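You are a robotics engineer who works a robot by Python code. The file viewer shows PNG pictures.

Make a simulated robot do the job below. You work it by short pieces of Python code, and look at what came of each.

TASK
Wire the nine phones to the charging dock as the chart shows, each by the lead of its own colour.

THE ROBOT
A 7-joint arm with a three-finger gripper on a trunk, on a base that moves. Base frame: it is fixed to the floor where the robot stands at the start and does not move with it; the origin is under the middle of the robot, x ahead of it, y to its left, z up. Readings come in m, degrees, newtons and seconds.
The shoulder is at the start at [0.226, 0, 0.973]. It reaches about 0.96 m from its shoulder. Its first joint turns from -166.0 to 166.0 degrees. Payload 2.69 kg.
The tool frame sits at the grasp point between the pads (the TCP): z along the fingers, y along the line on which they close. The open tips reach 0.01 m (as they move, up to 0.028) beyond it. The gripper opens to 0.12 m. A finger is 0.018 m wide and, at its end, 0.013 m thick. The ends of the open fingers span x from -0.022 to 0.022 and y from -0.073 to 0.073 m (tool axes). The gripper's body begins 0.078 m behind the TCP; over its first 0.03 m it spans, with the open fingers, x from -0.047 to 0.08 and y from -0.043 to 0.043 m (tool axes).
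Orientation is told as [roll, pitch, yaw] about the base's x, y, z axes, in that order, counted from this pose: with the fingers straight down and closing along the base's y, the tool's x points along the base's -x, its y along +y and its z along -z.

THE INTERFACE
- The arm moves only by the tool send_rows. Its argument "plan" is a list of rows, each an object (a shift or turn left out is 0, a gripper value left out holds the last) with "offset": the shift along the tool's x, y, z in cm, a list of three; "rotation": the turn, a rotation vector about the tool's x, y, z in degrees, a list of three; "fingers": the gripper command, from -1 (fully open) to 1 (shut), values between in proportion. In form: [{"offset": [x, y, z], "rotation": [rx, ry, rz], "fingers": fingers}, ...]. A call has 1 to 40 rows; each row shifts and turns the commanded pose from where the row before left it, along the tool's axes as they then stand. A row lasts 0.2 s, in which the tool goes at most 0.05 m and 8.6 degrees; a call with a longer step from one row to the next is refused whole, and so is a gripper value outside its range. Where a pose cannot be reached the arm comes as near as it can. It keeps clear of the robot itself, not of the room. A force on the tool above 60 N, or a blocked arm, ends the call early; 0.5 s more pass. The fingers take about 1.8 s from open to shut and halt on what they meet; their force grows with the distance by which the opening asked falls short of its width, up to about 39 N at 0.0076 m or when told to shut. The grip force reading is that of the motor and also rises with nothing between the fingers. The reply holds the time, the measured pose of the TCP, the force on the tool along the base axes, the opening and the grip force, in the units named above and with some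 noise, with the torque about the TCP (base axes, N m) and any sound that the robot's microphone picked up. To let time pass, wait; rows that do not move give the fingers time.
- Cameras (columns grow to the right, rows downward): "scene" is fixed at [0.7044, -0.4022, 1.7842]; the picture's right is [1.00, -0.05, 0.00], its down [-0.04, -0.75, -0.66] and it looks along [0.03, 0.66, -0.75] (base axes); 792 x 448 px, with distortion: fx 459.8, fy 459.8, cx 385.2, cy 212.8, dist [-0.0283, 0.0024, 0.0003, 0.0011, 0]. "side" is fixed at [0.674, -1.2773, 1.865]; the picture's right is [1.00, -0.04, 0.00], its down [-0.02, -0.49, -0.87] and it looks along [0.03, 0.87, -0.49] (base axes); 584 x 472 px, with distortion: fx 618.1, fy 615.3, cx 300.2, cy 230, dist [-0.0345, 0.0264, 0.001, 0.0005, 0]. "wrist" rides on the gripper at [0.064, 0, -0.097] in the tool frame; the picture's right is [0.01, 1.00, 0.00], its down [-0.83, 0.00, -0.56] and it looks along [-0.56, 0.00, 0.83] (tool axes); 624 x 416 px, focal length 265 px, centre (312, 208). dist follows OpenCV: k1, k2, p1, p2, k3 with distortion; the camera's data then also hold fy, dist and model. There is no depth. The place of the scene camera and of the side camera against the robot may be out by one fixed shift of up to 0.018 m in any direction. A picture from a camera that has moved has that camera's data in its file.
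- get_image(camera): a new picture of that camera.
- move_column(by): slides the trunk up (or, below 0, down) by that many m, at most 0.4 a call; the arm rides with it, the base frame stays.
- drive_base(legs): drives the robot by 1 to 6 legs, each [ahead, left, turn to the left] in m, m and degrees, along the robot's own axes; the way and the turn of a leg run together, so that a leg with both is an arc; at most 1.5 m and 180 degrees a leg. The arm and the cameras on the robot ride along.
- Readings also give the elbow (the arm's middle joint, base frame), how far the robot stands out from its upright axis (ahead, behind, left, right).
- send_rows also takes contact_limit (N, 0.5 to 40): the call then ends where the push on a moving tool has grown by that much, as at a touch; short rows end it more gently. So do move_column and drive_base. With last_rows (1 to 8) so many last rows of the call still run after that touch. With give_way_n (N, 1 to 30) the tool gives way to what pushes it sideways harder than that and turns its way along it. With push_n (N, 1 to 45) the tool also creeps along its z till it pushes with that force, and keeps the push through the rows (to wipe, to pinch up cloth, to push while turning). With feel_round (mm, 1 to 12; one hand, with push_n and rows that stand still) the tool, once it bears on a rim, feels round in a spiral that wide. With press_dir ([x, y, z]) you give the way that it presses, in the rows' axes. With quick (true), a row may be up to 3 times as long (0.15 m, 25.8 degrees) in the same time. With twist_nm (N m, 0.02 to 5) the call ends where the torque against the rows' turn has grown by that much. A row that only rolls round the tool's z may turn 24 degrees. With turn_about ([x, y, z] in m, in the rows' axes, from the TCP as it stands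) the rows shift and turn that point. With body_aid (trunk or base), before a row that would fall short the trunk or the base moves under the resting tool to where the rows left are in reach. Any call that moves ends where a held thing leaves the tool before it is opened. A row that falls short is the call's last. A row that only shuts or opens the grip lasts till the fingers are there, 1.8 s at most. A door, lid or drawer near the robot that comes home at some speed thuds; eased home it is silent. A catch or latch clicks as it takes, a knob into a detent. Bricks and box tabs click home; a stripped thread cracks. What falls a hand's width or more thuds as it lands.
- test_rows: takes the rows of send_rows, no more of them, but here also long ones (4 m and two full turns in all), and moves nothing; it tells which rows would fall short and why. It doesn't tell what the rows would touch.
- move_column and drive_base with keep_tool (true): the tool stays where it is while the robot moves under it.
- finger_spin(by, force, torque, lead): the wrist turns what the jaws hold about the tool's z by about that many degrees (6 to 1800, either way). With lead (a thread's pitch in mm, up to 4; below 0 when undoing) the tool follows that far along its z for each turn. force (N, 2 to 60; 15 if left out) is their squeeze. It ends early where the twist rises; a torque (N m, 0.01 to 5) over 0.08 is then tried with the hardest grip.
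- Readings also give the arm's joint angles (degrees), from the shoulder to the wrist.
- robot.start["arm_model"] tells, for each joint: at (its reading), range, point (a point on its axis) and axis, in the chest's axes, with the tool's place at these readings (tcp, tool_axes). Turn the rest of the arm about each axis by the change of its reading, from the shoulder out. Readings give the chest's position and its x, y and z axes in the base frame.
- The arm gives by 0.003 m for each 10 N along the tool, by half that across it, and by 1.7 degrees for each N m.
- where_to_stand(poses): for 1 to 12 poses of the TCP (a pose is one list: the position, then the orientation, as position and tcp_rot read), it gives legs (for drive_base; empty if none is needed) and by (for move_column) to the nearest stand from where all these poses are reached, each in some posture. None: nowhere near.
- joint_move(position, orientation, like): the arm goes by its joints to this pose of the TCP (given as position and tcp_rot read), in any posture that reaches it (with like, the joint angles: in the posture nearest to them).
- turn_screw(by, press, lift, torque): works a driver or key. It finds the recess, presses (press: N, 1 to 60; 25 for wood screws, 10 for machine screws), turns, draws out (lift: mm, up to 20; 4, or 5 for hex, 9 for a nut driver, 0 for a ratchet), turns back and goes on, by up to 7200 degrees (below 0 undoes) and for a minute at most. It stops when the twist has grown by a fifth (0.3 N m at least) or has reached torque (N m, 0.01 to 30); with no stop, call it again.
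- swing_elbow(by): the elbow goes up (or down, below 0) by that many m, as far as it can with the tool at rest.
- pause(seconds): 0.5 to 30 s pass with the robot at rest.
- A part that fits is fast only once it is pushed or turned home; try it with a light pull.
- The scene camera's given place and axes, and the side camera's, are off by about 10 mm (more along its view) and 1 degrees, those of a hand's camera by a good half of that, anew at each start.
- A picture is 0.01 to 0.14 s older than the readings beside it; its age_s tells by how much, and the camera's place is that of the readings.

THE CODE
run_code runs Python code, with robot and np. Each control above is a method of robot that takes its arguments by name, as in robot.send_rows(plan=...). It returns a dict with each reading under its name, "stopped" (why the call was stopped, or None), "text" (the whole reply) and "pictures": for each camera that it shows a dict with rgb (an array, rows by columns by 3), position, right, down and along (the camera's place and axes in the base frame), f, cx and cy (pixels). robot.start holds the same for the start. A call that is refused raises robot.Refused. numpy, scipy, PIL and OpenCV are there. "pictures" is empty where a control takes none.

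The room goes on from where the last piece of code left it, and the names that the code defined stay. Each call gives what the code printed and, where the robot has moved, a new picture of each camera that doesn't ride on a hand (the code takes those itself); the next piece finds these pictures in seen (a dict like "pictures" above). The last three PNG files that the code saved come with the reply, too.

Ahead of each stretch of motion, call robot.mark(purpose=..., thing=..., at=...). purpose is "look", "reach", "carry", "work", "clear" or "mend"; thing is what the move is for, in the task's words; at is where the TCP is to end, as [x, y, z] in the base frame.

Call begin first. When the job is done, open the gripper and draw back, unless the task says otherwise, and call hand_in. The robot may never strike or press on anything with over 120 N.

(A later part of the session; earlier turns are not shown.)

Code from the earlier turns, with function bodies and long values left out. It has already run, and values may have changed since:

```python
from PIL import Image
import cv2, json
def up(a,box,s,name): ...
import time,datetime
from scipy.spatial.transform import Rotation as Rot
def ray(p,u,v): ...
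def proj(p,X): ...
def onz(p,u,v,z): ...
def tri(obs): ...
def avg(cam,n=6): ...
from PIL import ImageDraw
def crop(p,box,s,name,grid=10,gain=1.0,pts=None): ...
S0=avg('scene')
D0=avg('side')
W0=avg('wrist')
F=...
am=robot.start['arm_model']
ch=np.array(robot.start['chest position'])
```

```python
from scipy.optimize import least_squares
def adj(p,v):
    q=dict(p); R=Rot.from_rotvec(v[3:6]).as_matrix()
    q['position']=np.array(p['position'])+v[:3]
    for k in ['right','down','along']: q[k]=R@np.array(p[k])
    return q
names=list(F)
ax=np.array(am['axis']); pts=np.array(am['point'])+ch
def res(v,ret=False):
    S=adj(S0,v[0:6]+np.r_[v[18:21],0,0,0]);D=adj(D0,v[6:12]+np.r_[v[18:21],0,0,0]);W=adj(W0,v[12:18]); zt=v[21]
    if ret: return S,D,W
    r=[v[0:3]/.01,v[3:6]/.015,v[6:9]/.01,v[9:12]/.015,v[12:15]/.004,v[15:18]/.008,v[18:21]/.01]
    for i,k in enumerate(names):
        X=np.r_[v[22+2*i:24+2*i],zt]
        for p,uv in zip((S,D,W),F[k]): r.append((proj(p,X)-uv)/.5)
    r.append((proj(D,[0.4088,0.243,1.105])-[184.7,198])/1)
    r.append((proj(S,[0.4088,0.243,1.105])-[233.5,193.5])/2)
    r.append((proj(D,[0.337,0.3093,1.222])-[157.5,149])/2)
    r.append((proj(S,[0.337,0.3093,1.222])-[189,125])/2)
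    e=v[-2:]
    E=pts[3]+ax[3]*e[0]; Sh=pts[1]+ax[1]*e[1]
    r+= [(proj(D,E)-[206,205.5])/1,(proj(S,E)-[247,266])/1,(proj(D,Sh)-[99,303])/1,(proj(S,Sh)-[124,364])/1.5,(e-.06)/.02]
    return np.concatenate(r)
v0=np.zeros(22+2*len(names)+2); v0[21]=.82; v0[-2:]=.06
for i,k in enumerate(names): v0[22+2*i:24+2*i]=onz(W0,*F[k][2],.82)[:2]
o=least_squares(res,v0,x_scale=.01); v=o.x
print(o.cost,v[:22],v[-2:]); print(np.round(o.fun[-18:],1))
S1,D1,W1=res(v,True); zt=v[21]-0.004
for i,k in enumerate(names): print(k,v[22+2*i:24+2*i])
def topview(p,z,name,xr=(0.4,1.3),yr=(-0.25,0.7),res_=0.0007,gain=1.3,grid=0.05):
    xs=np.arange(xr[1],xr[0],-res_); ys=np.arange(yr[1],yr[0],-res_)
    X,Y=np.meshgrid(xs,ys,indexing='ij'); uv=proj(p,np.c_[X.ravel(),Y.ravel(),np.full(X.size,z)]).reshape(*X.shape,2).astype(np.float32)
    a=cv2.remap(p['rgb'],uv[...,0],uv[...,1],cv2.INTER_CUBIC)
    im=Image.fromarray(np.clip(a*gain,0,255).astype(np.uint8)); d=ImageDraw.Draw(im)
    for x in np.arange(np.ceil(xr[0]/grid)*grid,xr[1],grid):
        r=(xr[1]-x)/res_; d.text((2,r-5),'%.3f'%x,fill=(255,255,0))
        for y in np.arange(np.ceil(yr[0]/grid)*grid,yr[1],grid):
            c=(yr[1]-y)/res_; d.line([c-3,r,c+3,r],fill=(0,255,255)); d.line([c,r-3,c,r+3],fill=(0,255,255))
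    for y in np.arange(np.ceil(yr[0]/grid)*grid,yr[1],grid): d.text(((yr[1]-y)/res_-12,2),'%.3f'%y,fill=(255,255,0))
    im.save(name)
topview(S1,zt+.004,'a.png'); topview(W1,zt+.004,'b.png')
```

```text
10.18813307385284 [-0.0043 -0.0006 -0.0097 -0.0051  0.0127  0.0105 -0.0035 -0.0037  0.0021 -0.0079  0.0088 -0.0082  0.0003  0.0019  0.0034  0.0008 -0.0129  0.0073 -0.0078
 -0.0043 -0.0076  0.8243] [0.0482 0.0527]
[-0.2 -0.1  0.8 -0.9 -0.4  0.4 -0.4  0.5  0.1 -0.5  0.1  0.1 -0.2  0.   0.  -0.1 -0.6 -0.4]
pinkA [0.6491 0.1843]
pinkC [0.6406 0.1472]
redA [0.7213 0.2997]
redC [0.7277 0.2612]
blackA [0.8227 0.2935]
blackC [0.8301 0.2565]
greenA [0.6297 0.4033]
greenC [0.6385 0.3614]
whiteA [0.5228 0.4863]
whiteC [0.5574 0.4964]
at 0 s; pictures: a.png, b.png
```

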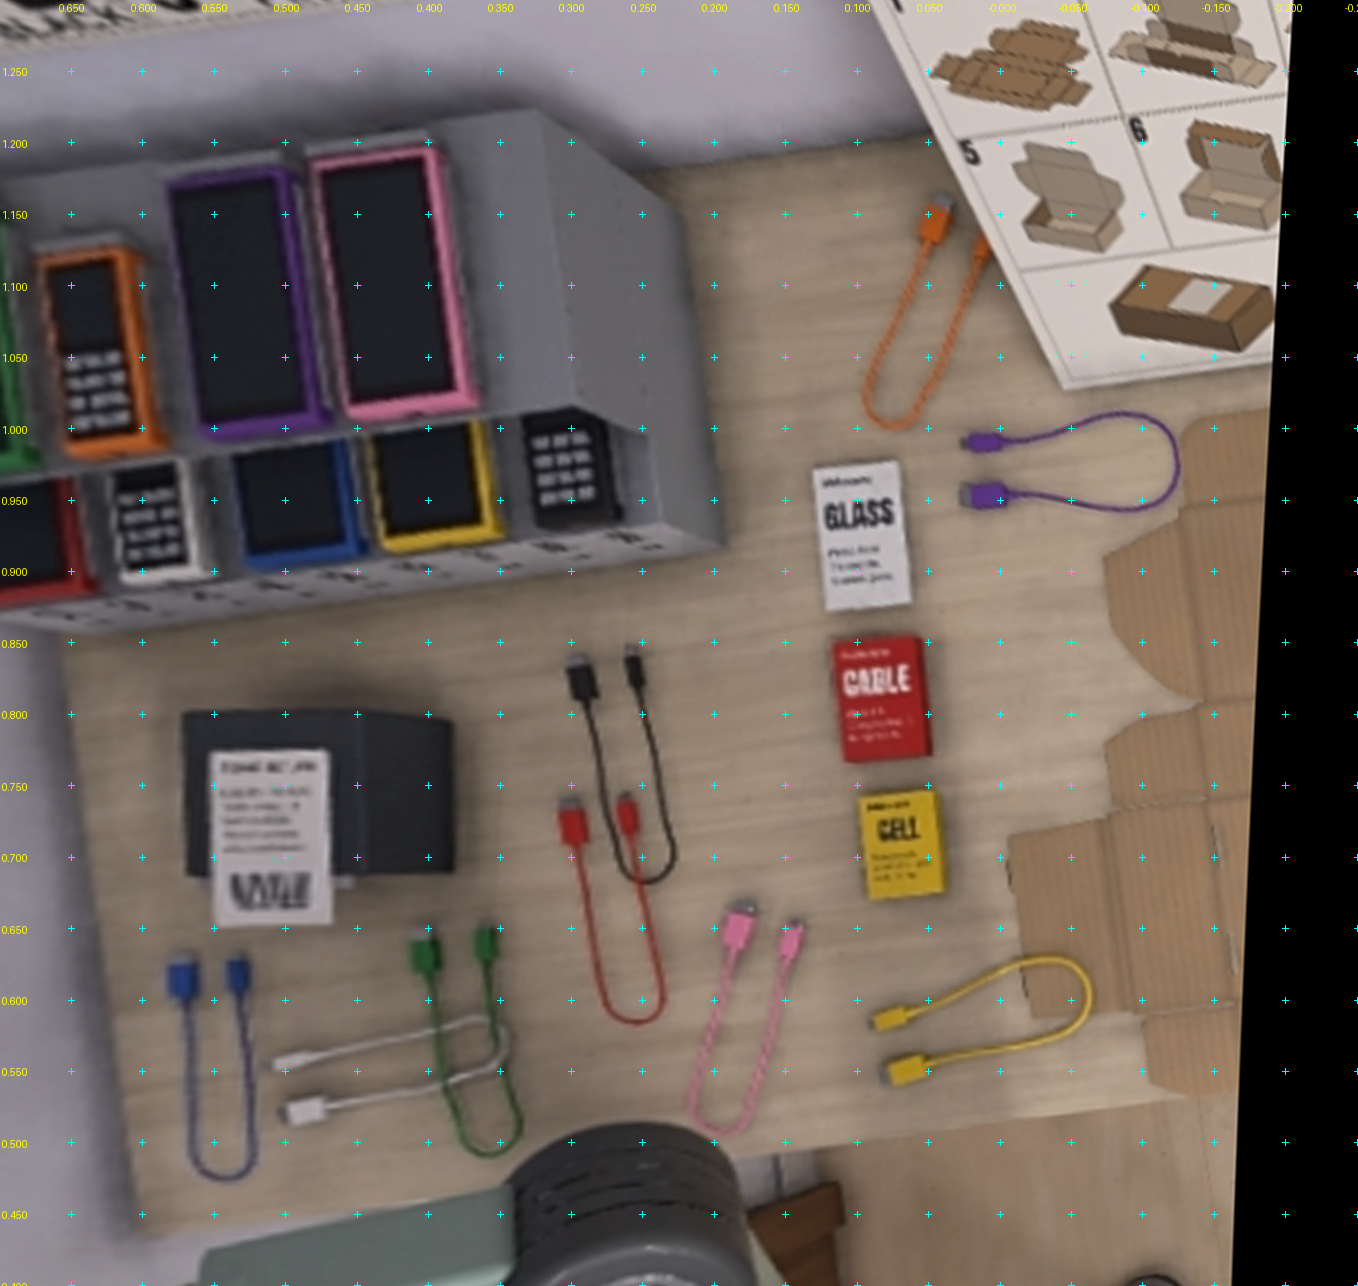

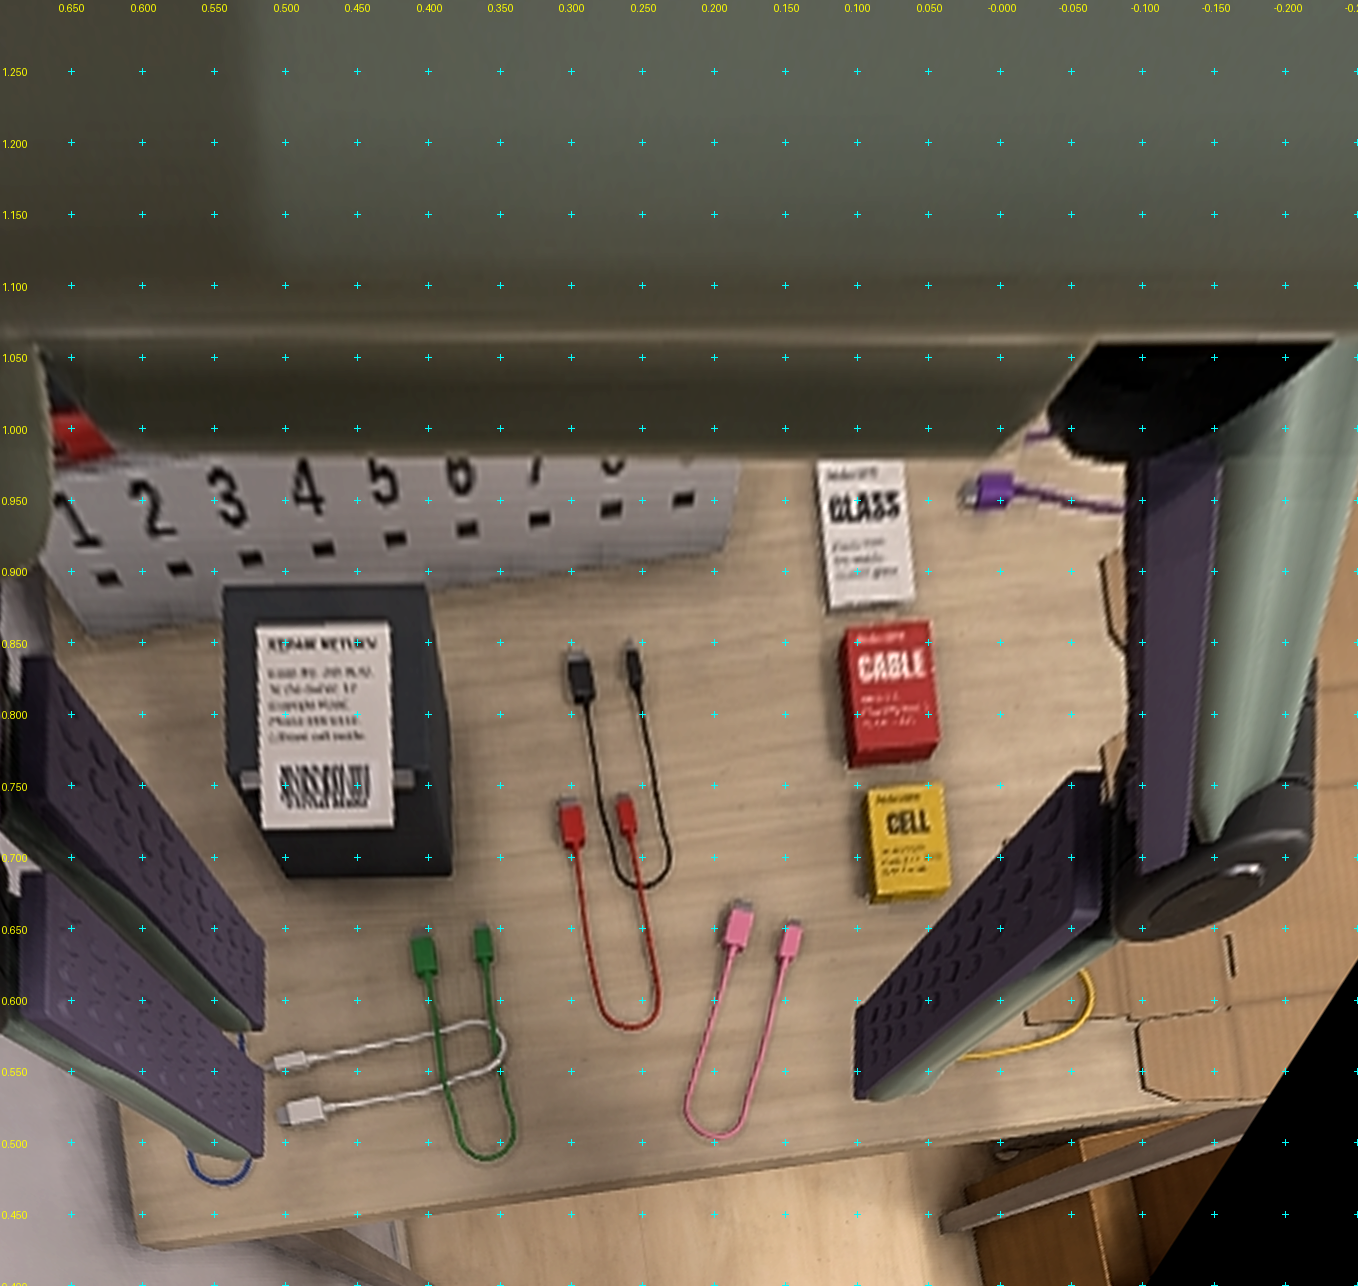

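```python
crop(W0,(90,150,210,275),8,'a.png',10,1.8)
crop(W0,(405,135,535,300),7,'b.png',10,1.8)
def px(box,s,x,y): return (box[0]+x/s-.5, box[1]+y/s-.5)
bs=(420,110);bd=(210,170)
D={'dock_frb':((372,1186),(790,586)),'dock_frt':((400,1078),(791,488)),'tier_b':((568,1046),(890,477)),'tier_t':((594,938),(892,382)),
'tier_lt':((222,72),(700,62)),'back_rt':((1127,850),(1194,354)),'back_rb':((1020,1077),(1172,542)),
'pinkFR':((562,768),(879,314)),'pinkFL':((492,614),(840,260)),'purpFR':((476,572),(829,240)),'purpFL':((412,438),(800,196)),
'orFR':((386,376),(785,164)),'orFL':((345,290),(766,136)),'grFR':((326,246),(756,117)),'grFL':((270,130),(725,77)),
'yelFR':((328,813),(757,378)),'yelFL':((272,672),(724,324)),'bluFR':((257,632),(719,306)),'bluFL':((205,500),(691,258)),
'whFR':((184,447),(678,228)),'whFL':((153,358),(660,200)),'redFR':((134,310),(652,182)),'redFL':((93,202),(626,142))}
yaw0=np.radians(7.5); A_=np.array([np.cos(yaw0),np.sin(yaw0),0]);B_=np.array([-np.sin(yaw0),np.cos(yaw0),0]);O_=np.array([0.915,0.195,0.82])
for k,(a,b) in D.items():
    X,e=tri([(S1,*px(bs,7,*a)),(D1,*px(bd,5,*b))]); print(k,X,np.array([(X-O_)@A_,(X-O_)@B_,X[2]-.82]),e[0])
for uv in [(160,422),(228,417)]: print('foot',onz(S1,*uv,0.01))
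for i,(x,y) in enumerate([(1200,882),(1092,890),(985,898),(880,906),(775,914),(672,921),(570,929),(470,937),(370,944)]):
    o,d=ray(W1,*px((200,130),5,x,y)); X=o+d*((O_-o)@A_)/(d@A_); print(i+1,X,(X-O_)@B_,X[2]-.82)
```

```text
dock_frb [0.9181 0.1947 0.8217] [ 0.003  -0.0007  0.0017] [ 0.4 -0. ]
dock_frt [0.9158 0.1896 0.894 ] [ 0.0001 -0.0055  0.074 ] [-0.1  0. ]
tier_b [0.9745 0.2011 0.8917] [ 0.0598 -0.0017  0.0717] [ 0.1 -0. ]
tier_t [0.9697 0.1945 0.9598] [ 0.0542 -0.0077  0.1398] [ 0.3 -0.1]
tier_lt [0.9154 0.6528 0.9472] [0.0601 0.4538 0.1272] [-0.1  0. ]
back_rt [1.151  0.2254 0.9537] [ 0.238  -0.0007  0.1337] [ 0.2 -0. ]
back_rb [1.1539 0.2282 0.8213] [0.2412 0.0017 0.0013] [-0.2  0.1]
pinkFR [0.9719 0.258  0.9676] [0.0646 0.055  0.1476] [ 0.6 -0.1]
pinkFL [0.9615 0.3282 0.9659] [0.0634 0.126  0.1459] [-0.  0.]
purpFR [0.9569 0.3414 0.9728] [0.0607 0.1397 0.1528] [-0.2  0.1]
purpFL [0.9504 0.418  0.963 ] [0.0642 0.2165 0.143 ] [-0.  0.]
orFR [0.9427 0.437  0.976 ] [0.0591 0.2363 0.156 ] [ 0.1 -0. ]
orFL [0.9384 0.4932 0.9679] [0.0621 0.2926 0.1479] [ 0.2 -0. ]
grFR [0.9344 0.5147 0.9711] [0.061  0.3145 0.1511] [ 0.3 -0.1]
grFL [0.9251 0.5949 0.9627] [0.0622 0.3951 0.1427] [-0.1  0. ]
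yelFR [0.9083 0.2936 0.9053] [0.0062 0.0986 0.0853] [ 0.4 -0.1]
yelFL [0.8974 0.3594 0.9056] [0.0041 0.1653 0.0856] [-0.  0.]
bluFR [0.8953 0.3768 0.9084] [0.0042 0.1828 0.0884] [ 0.4 -0.1]
bluFL [0.8866 0.4509 0.9024] [0.0052 0.2574 0.0824] [ 0.3 -0. ]
whFR [0.8792 0.4648 0.9172] [-0.0003  0.2722  0.0972] [ 0.3 -0.1]
whFL [0.8753 0.5278 0.9051] [0.004  0.3352 0.0851] [0. 0.]
redFR [0.8726 0.5601 0.9019] [0.0056 0.3675 0.0819] [ 0.3 -0. ]
redFL [0.8636 0.6359 0.8949] [0.0066 0.4439 0.0749] [-0.2  0. ]
foot [-0.1387  0.1471  0.01  ]
foot [0.1116 0.1562 0.01  ]
1 [0.861  0.6054 0.8485] 0.41396019489573954 0.028511510033102705
2 [0.8672 0.558  0.8486] 0.3661377035769377 0.028600205891850528
3 [0.8735 0.5105 0.8487] 0.3182566053757794 0.028726486533042217
4 [0.8797 0.4635 0.8489] 0.27077702166399287 0.028927715341692695
5 [0.8859 0.4159 0.8491] 0.2228259117588441 0.029130942580968044
6 [0.8921 0.3689 0.8489] 0.17535355054464033 0.02889696765858707
7 [0.8983 0.3217 0.8492] 0.12782311798559032 0.029214263472758017
8 [0.9045 0.2751 0.8496] 0.08079213621115061 0.029609539688882136
9 [0.9107 0.228  0.8495] 0.03326992385710411 0.029487844982519218
at 0 s; pictures: a.png, b.png
```

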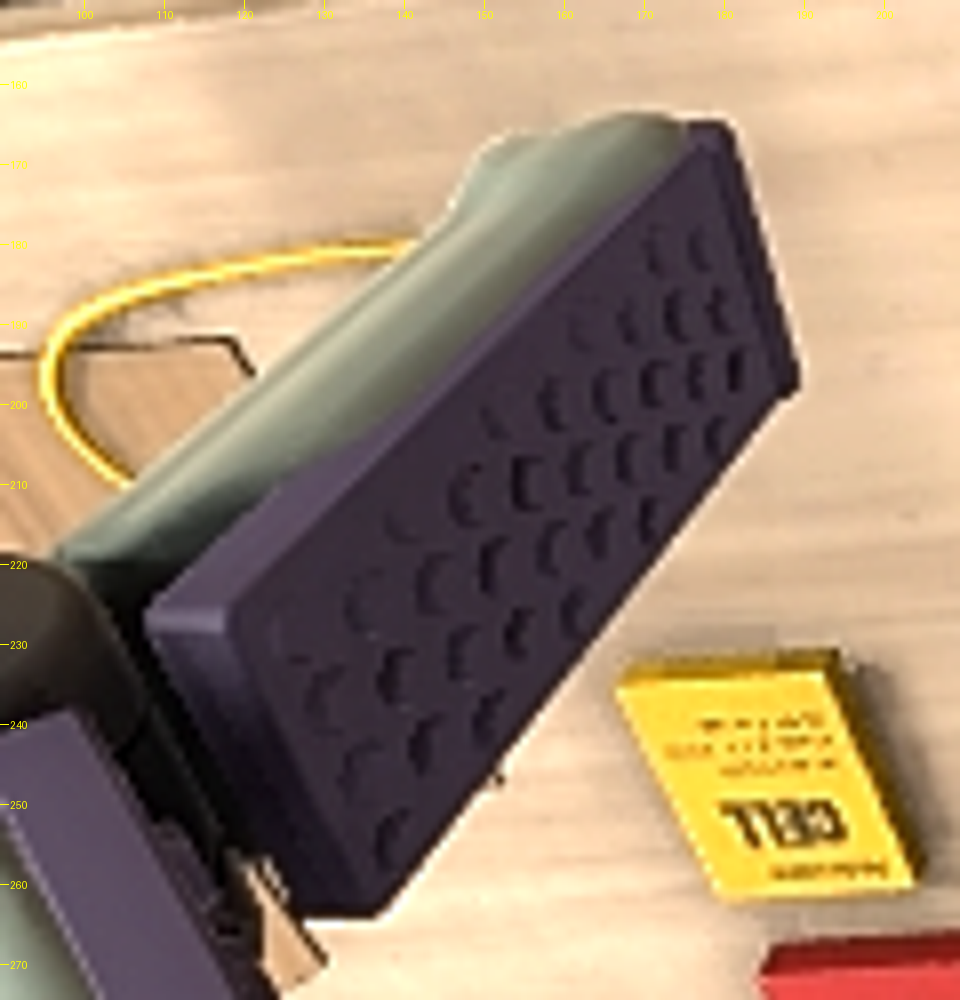

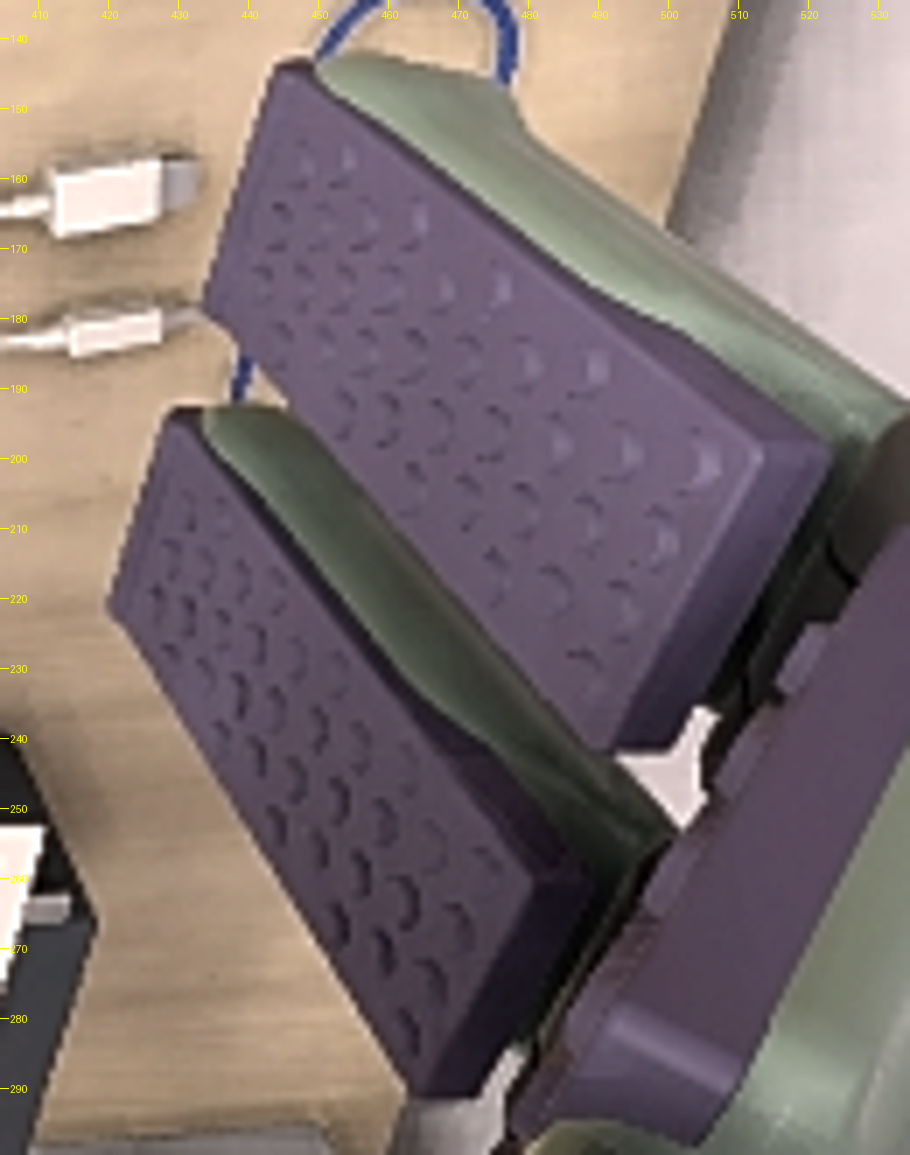

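```python
R0=np.diag([-1.,1,-1])
def RR(yaw=0,pitch=0,roll=0): return Rot.from_euler('xyz',[roll,pitch,yaw],degrees=True).as_matrix()@R0
def rdR(r): a=r['tcp_rot']; return RR(a[2],a[1],a[0])
r=robot.get_image(camera='wrist'); print(r['text'])
Rt=rdR(robot.start); pt0=np.array(robot.start['position'])
CN=dict(position=Rt.T@(W0['position']-pt0),right=Rt.T@W0['right'],down=Rt.T@W0['down'],along=Rt.T@W0['along'],f=W0['f'],cx=312.,cy=208.)
print(CN)
obs=[((.009,-1,0),(180.8,164.5)),((-.009,-1,0),(189.5,198)),((.009,-1,1),(118,226.5)),((-.009,-1,1),(137,264)),
((.022,1,0),(444,143)),((.004,1,0),(433,179)),((.022,1,1),(513,199)),((.004,1,1),(490,241)),
((-.004,1,0),(428.5,193)),((-.022,1,0),(419.5,221)),((-.004,1,1),(481,260)),((-.022,1,1),(463,291))]
def rs(v):
    c=adj(CN,v[:6]); r=[v[:3]/.005,v[3:6]/.012,[(v[7]-.059)/.001,(v[8]-1)/.02,(v[9]-.01)/.0005]]
    for (x,s,b),uv in obs:
        X=[x*v[8],s*(.06 if b else v[7]),v[6] if b else v[9]]
        r.append((proj(c,X)-uv)/.6)
    return np.concatenate(r)
o=least_squares(rs,np.r_[np.zeros(6),-.03,.059,1,.01],x_scale=.01); print(o.x,o.cost,np.round(o.fun[9:]*.6,1))
for i in range(5):
    r=robot.get_image(camera='wrist'); print(r.get('position'),r.get('tcp_rot'),r['pictures']['wrist']['position'],r['pictures']['wrist']['along'])
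try:
    import mujoco; print(mujoco.__version__)
except Exception as e: print(e)
```

```text
taken
{'position': array([ 0.0648, -0.0004, -0.0961]), 'right': array([0.0044, 1.    , 0.001 ]), 'down': array([-0.8313,  0.0043, -0.5558]), 'along': array([-0.5558,  0.0016,  0.8313]), 'f': 264.6, 'cx': 312.0, 'cy': 208.0}
[-0.0031 -0.     -0.0038 -0.0062 -0.0128 -0.0173 -0.0343  0.0582  0.9625  0.01  ] 12.619028691733654 [-0.1  0.5  0.4 -0.6 -0.3 -0.5  0.2  0.7  0.2  0.3 -0.  -0.2  0.1 -0.7 -0.5  1.4  0.1 -0.2  0.1  0.2 -0.4 -1.   0.4  0.2]
None None [0.344  0.3093 1.2115] [ 0.5558  0.0031 -0.8313]
None None [0.344  0.3093 1.2115] [ 0.5558  0.0031 -0.8313]
None None [0.344  0.3093 1.2115] [ 0.5558  0.0031 -0.8313]
None None [0.344  0.3093 1.2115] [ 0.5558  0.0031 -0.8313]
None None [0.344  0.3093 1.2115] [ 0.5558  0.0031 -0.8313]
3.10.0
at 0 s; pictures: none, as the robot has not moved
```

```python
PO={'pinkA':[[.64,.187,.85],[0,0,-15]],'yelA':[[.553,.055,.85],[0,0,105]],'purpA':[[.953,0,.85],[0,0,90]],'orA':[[1.135,.05,.85],[0,0,-20]],
'blueA':[[.605,.572,.85],[0,0,5]],'whiteA':[[.524,.476,.85],[0,0,100]],'greenA':[[.62,.402,.85],[0,0,8]],'redA':[[.71,.298,.85],[0,0,8]],
'p9':[[.89,.225,.875],[0,0,7.5]],'p5':[[.865,.413,.875],[0,0,7.5]],'p1':[[.84,.602,.875],[0,0,7.5]],'pinkP':[[.945,.29,.99],[0,0,7.5]],'greenP':[[.91,.553,.99],[0,0,7.5]]}
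for ks in [['pinkA','p9'],['pinkA','p9','redA','p1'],['pinkA','p9','redA','p1','blueA','whiteA','greenA','pinkP','greenP'],['pinkA','p9','redA','p1','blueA','whiteA','greenA','pinkP','greenP','yelA','purpA'],['orA','p5'],['orA','p1']]:
    r=robot.where_to_stand(poses=[PO[k][0]+PO[k][1] for k in ks]); print(ks,r['text'])
```

```text
['pinkA', 'p9'] legs: [[0.15, 0.0, 0.0]]
by: 0.0
['pinkA', 'p9', 'redA', 'p1'] legs: [[0.15, 0.225, 0.0], [0.0, 0.0, 15.0]]
by: 0.0
['pinkA', 'p9', 'redA', 'p1', 'blueA', 'whiteA', 'greenA', 'pinkP', 'greenP'] legs: [[0.225, 0.225, 0.0]]
by: -0.1
['pinkA', 'p9', 'redA', 'p1', 'blueA', 'whiteA', 'greenA', 'pinkP', 'greenP', 'yelA', 'purpA'] legs: [[0.225, 0.225, 0.0]]
by: -0.1
['orA', 'p5'] legs: [[0.375, 0.0, 0.0]]
by: 0.0
['orA', 'p1'] legs: [[0.3, 0.15, 0.0]]
by: 0.0
at 0 s; pictures: scene, side
```

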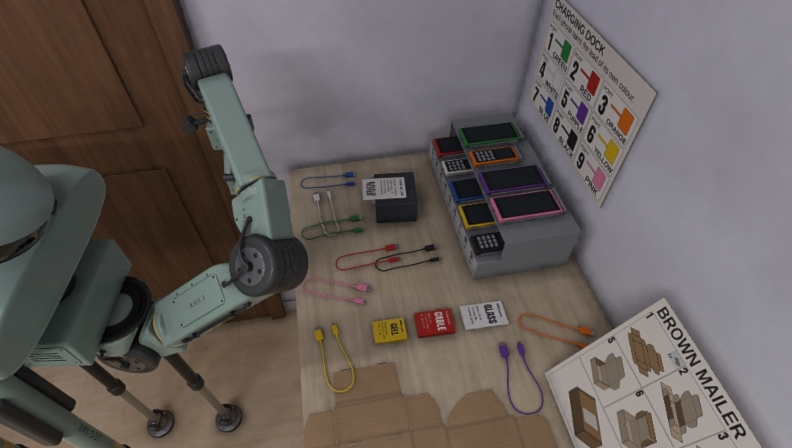

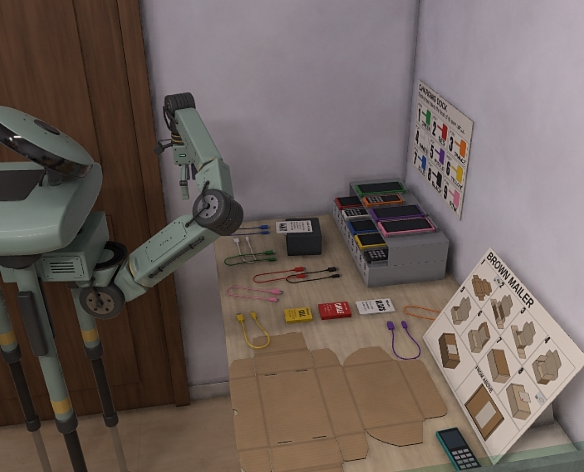

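```python
Q0=np.array(am['at']); AP=np.array(am['point']); AX=np.array(am['axis']); AX/=np.linalg.norm(AX,axis=1)[:,None]
RNG=np.array(am['range']); T0=np.array(am['tcp']); TA=np.array(am['tool_axes']).T
def fk(q,base=(0,0,0),cz=0.9727):
    R=np.eye(3);t=np.zeros(3);P=[]
    for i in range(7):
        P.append(R@AP[i]+t)
        Ri=Rot.from_rotvec(AX[i]*np.radians(q[i]-Q0[i])).as_matrix()
        t=t+R@(AP[i]-Ri@AP[i]); R=R@Ri
    Rb=Rot.from_euler('z',base[2],degrees=True).as_matrix(); c=np.array([base[0],base[1],cz])+Rb@[0.126,0,0]
    return Rb@(R@T0+t)+c, Rb@R@TA, np.array(P)@Rb.T+c
def ik(p,R,q0,base=(0,0,0),cz=.9727,w=2e-4):
    def f(q):
        a,b,_=fk(q,base,cz); return np.r_[(a-p)*10,Rot.from_matrix(b@R.T).as_rotvec(),(q-q0)*w]
    o=least_squares(f,np.clip(q0,RNG[:,0]+3,RNG[:,1]-3),bounds=(RNG[:,0]+2,RNG[:,1]-2))
    return o.x,np.linalg.norm(o.fun[:3])/10,fk(o.x,base,cz)[2][3]
qf=np.array([3.6,118,-53.7,99.1,131.3,-110,115.5])
for base in [(0.11,0.02,0),(0.14,0.2,10)]:
  print(base)
  for k,(p,e) in PO.items():
    q,err,el=ik(np.array(p),RR(e[2]),np.array([20,110,-60,90,120,-90,50.]),base); print(k,np.round(q),round(err,4),el)
print('leg',onz(W1,122,108,0),'leg2',onz(W1,376,72,0),'box',onz(W1,118,124,0))
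```

```text
(0.11, 0.02, 0)
pinkA [ 42. 115. -81. 131. 115. -80. 104.] 0.0 [ 0.6003 -0.1697  1.131 ]
yelA [  58.   82.  -62.  145.  118. -113.  -13.] 0.0072 [ 0.5529 -0.2679  0.9419]
purpA [ 38.  99. -85.  71.  97. -98. -56.] 0.0 [ 0.6379 -0.1698  1.0336]
orA [  4.  98. -87.  11.  87. -81.  28.] 0.013 [0.694  0.0332 1.0228]
blueA [-27. 103. -91.  72. 103. -93.  95.] 0.0 [0.6309 0.2123 1.0559]
whiteA [-15. 103. -84. 102. 104. -93.  18.] 0.0 [0.665  0.1441 1.0577]
greenA [  2. 110. -88. 106. 110. -86.  96.] 0.0 [0.675  0.0446 1.0966]
redA [ 20. 108. -86. 108. 108. -88.  81.] 0.0 [ 0.6694 -0.0615  1.0869]
p9 [ 19. 104. -87.  77. 103. -96.  51.] 0.0 [ 0.6763 -0.063   1.063 ]
p5 [ -9. 103. -89.  54. 100. -98.  56.] 0.0 [0.6774 0.1091 1.0526]
p1 [-43. 100. -88.  11.  89. -88.  47.] 0.009 [0.5692 0.2887 1.0382]
pinkP [  -7.  111.  -87.   31.   98. -109.   33.] 0.0 [0.6651 0.0967 1.1017]
greenP [-37. 108. -85.  11.  86. -88.  41.] 0.0154 [0.5872 0.2529 1.089 ]
(0.14, 0.2, 10)
pinkA [ 93.  98. -70. 141. 111. -96.  76.] 0.0 [ 0.4376 -0.1088  1.0367]
yelA [ 120.   81.  -62.  144.  108. -113.  -69.] 0.0 [ 0.2673 -0.1077  0.9348]
purpA [ 65.  99. -85.  64.  96. -98. -79.] 0.0 [ 0.5967 -0.0303  1.031 ]
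orA [ 29.  98. -87.  11.  87. -82.  12.] 0.0123 [0.7104 0.1538 1.0234]
blueA [ 19. 114. -86. 119. 113. -82. 104.] 0.0 [0.6916 0.2227 1.1221]
whiteA [ 27. 101. -71. 141. 112. -93.  26.] 0.0 [0.708  0.1664 1.0518]
greenA [ 52. 110. -75. 138. 114. -84.  89.] 0.0 [0.634  0.0411 1.1067]
redA [ 68. 103. -76. 130. 109. -92.  66.] 0.0 [ 0.577  -0.0376  1.0634]
p9 [ 60. 103. -82.  93. 104. -97.  38.] 0.0 [ 0.6154 -0.0047  1.0588]
p5 [ 39. 105. -84.  92. 106. -95.  57.] 0.0 [0.6828 0.103  1.0713]
p1 [ 11. 105. -88.  75. 104. -96.  67.] 0.0 [0.7111 0.267  1.0655]
pinkP [  42.  111.  -79.   68.  106. -108.   33.] 0.0 [0.6651 0.0936 1.1073]
greenP [   8.  112.  -84.   51.  104. -108.   49.] 0.0 [0.6946 0.287  1.1082]
leg [ 0.6522 -0.5231  0.    ] leg2 [0.4969 0.5783 0.    ] box [ 0.7232 -0.5691  0.    ]
at 0 s; pictures: none, as the robot has not moved
```

```python
from scipy.spatial.transform import Slerp
import pickle
MC=np.c_[CN['right'],CN['down'],CN['along']]
def orth(M): u,s,vt=np.linalg.svd(M); return u@vt
MC=orth(MC)
def toolpose(p):
    R=orth(np.c_[p['right'],p['down'],p['along']])@MC.T; return np.array(p['position'])-R@CN['position'],R
WS=[]
def shot(n=3,tag=''):
    p=avg('wrist',n); p['tp'],p['tR']=toolpose(p); p['tag']=tag; p['grip']=ST.get('grip_width'); WS.append(p); return p
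ST=dict(robot.start)
def upd(r,show=True):
    global ST
    ST=r
    if show: print('t',r['clock'],'p',r['position'],'rot',r['tcp_rot'],'F',r['ft_force'],'grip',r['grip_width'],r['grasp_force'],'q',r['joint angles'],'el',r['elbow'],'STOP' if r['stopped'] else '',r['stopped'] or '')
    return r
W0['tp'],W0['tR']=toolpose(W0); W0['tag']='start'; W0['grip']=.12; WS.append(W0)
robot.mark(purpose='reach',thing='pink lead, dock plug',at=[0.645,0.187,0.85])
r=upd(robot.drive_base(legs=[[0.085,0.03,0]])); print(r['text'])
w=shot(tag='drive1'); crop(w,(0,0,624,416),2,'a.png',0)
```

```text
t 1.3 p [0.4867, 0.3417, 1.115] rot [0.1, 0.0, 0.1] F [0.3, -0.8, 0.8] grip 0.1201 0.0 q [3.6, 121.9, -53.7, 99.1, -48.7, 114.3, -64.5] el [0.6054, 0.0426, 1.1803]  
clock: 1.3
position: [0.4867, 0.3417, 1.115]
tcp_rot: [0.1, 0.0, 0.1]
ft_force: [0.3, -0.8, 0.8]
wrist_torque: [-0.01, 0.05, 0.02]
grip_width: 0.1201
grasp_force: 0.0
joint angles: [3.6, 121.9, -53.7, 99.1, -48.7, 114.3, -64.5]
elbow: [0.6054, 0.0426, 1.1803]
trunk travel left (down, up): [-0.55, 0.063]
robot x, y, heading: [0.0809, 0.0276, 0.3]
stands out: [0.598, 0.306, 0.391, 0.306]
chest position: [0.2063, 0.031, 0.973]
chest axes: [[1.0, 0.0022, -0.0005], [-0.0022, 1.0, -0.0001], [0.0005, 0.0001, 1.0]]
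at 1 s; pictures: scene, side, a.png
```

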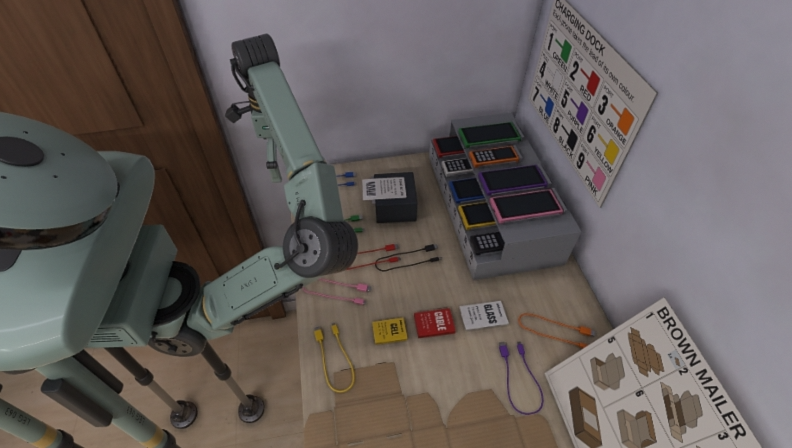

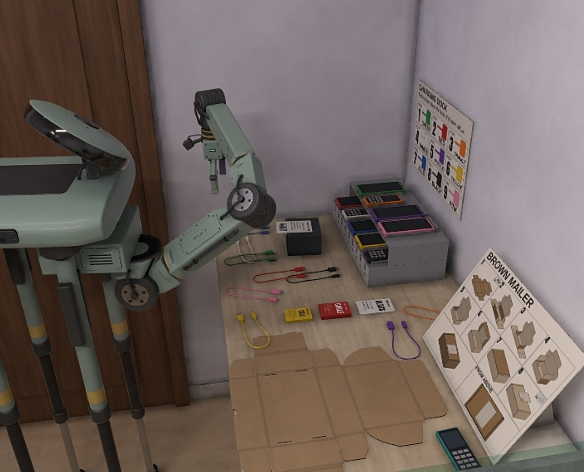

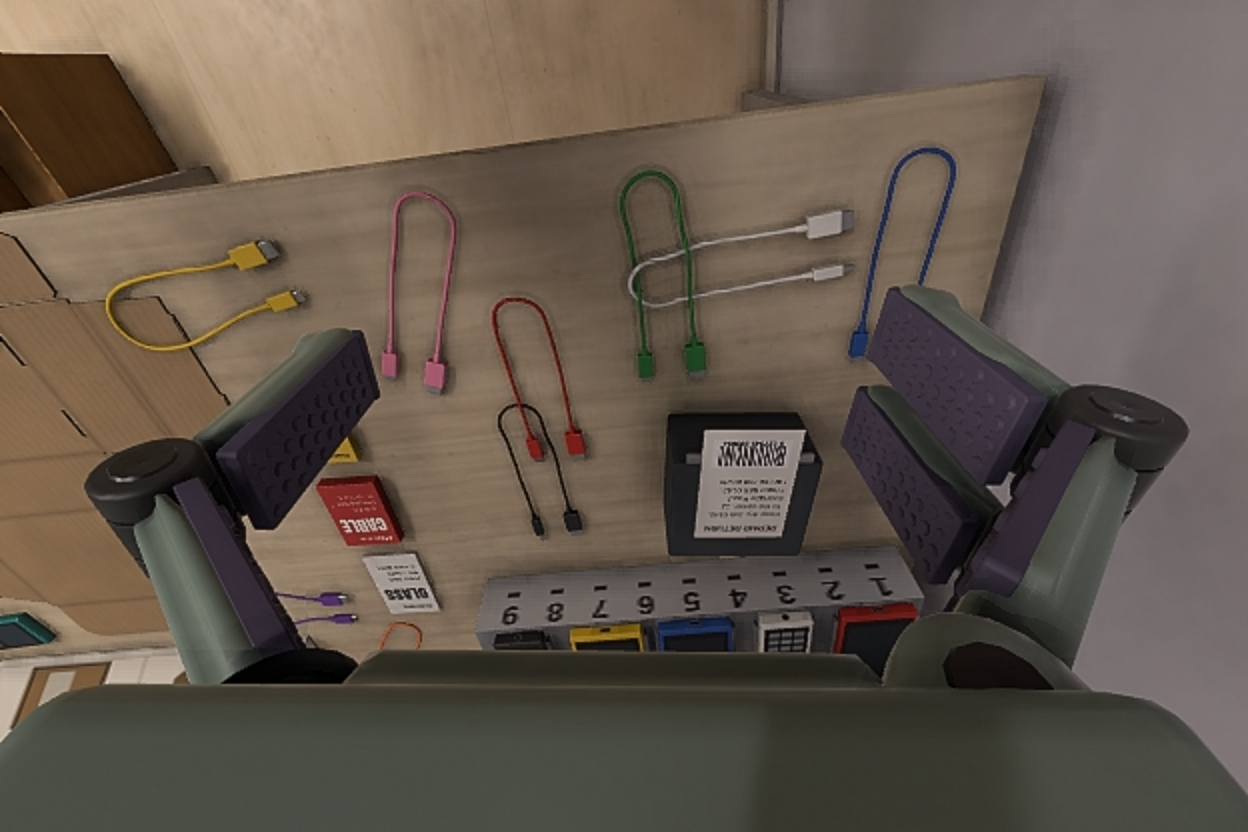

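```python
w=avg('wrist',10); w['tp'],w['tR']=toolpose(w); w['tag']='drive1'; w['grip']=.12; WS[-1]=w
crop(w,(300,75,440,200),8,'a.png',10,1.3)
crop(w,(230,265,470,330),6,'b.png',10,1.5)
crop(w,(95,105,305,275),6,'c.png',10,1.3)
```

```text
at 1 s; pictures: a.png, b.png, c.png
```

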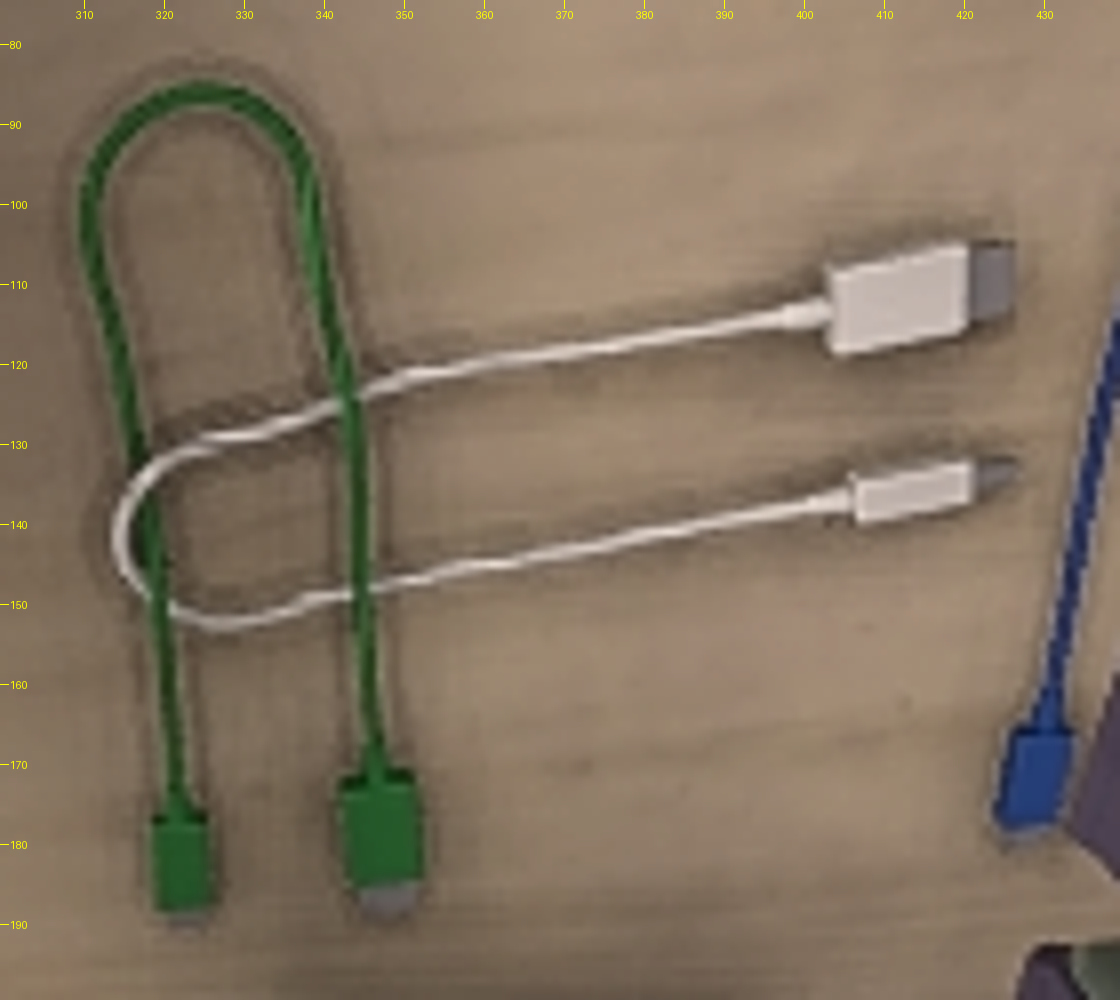

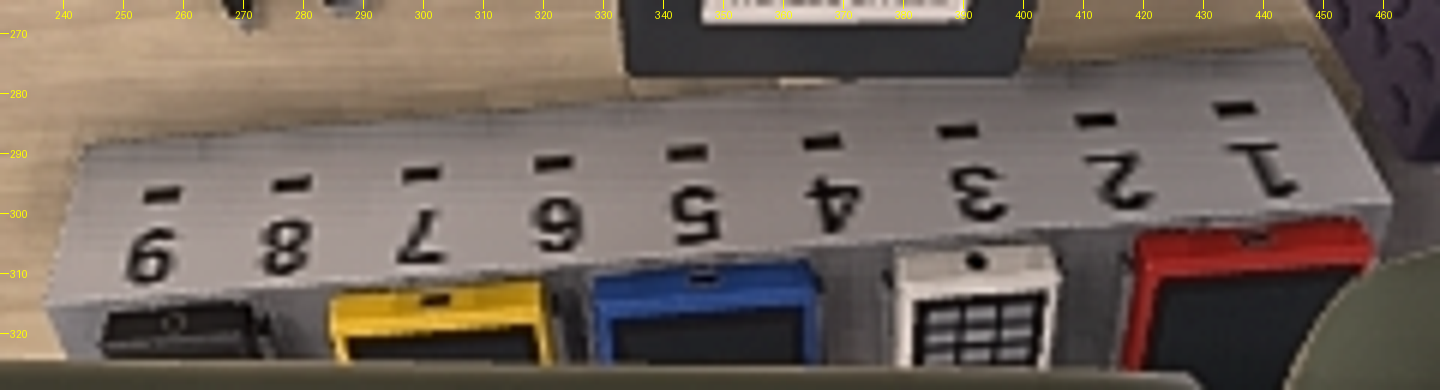

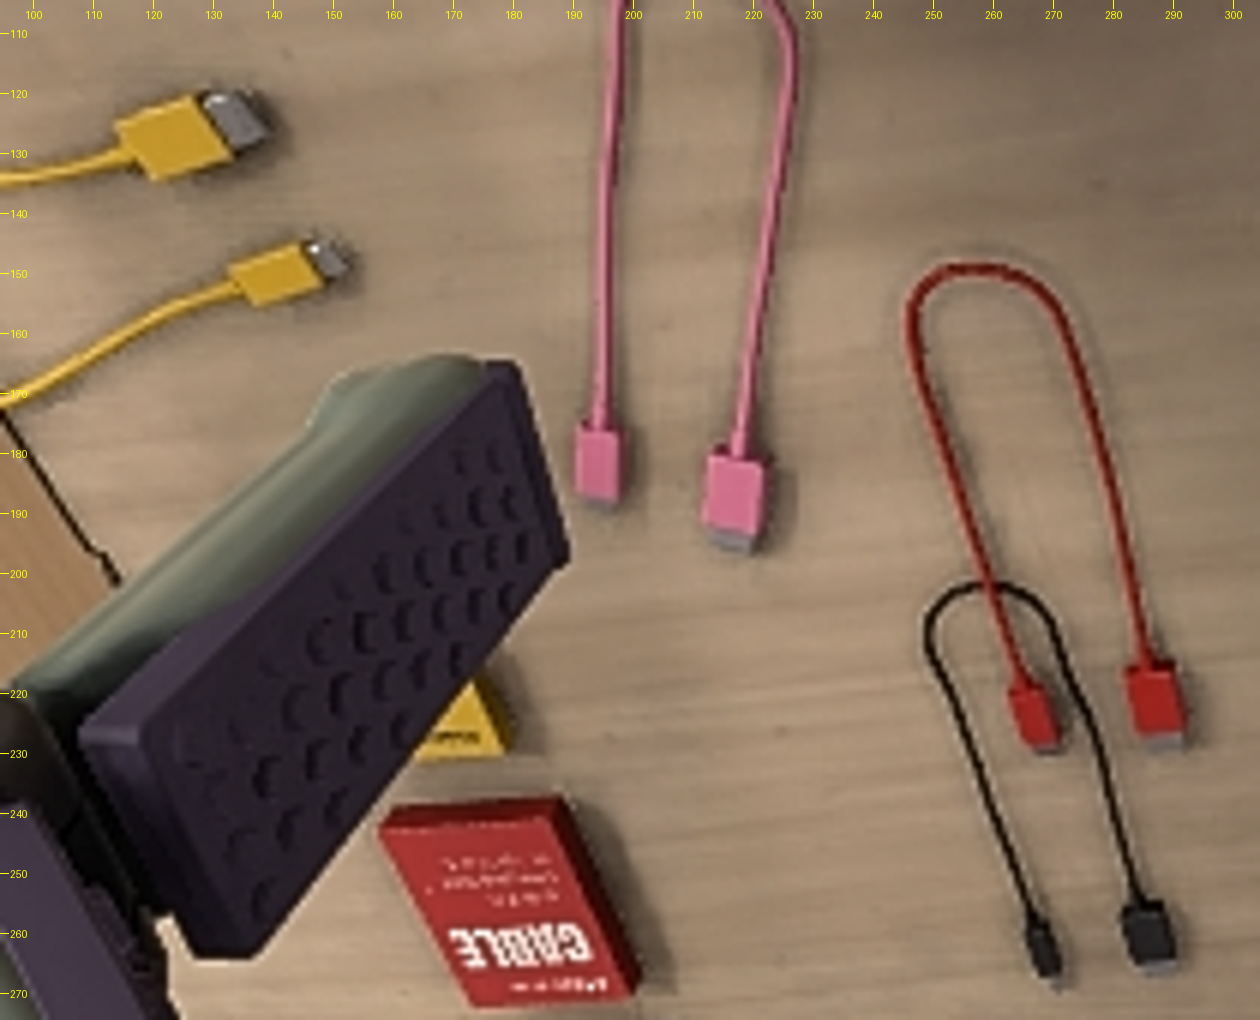

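```python
BASE=ST['robot x, y, heading']
tp=np.array([.632,.189,.97]); q,err,el=ik(tp,RR(-14),np.array([25,115,-70,110,125,-95,90.]),BASE); print(np.round(q),err,el)
try:
    r=upd(robot.joint_move(position=list(tp),orientation=[0,0,-14],like=[float(x) for x in q])); print(r['text'])
    w=shot(5,'hover_pinkA'); crop(w,(0,0,624,416),2,'a.png',0)
except robot.Refused as e: print(e)
```

```text
[ 42. 116. -66. 118. 124. -97.  98.] 1.8564259865529916e-06 [ 0.565  -0.1607  1.1412]
t 7.1 p [0.6317, 0.1899, 0.9698] rot [-0.2, 0.2, -14.1] F [0.5, -1.1, 0.1] grip 0.1201 0.0 q [41.5, 113.6, -65.1, 118.1, 122.9, -98.8, 98.7] el [0.5684, -0.1585, 1.1313]  
clock: 7.1
position: [0.6317, 0.1899, 0.9698]
tcp_rot: [-0.2, 0.2, -14.1]
ft_force: [0.5, -1.1, 0.1]
wrist_torque: [0.0, -0.01, -0.03]
grip_width: 0.1201
grasp_force: 0.0
joint angles: [41.5, 113.6, -65.1, 118.1, 122.9, -98.8, 98.7]
elbow: [0.5684, -0.1585, 1.1313]
trunk travel left (down, up): [-0.55, 0.063]
robot x, y, heading: [0.0814, 0.0278, 0.3]
stands out: [0.603, 0.306, 0.306, 0.306]
chest position: [0.2053, 0.0312, 0.974]
chest axes: [[1.0, 0.0022, 0.0001], [-0.0022, 1.0, 0.0001], [-0.0001, -0.0001, 1.0]]
at 7 s; pictures: scene, side, a.png
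```

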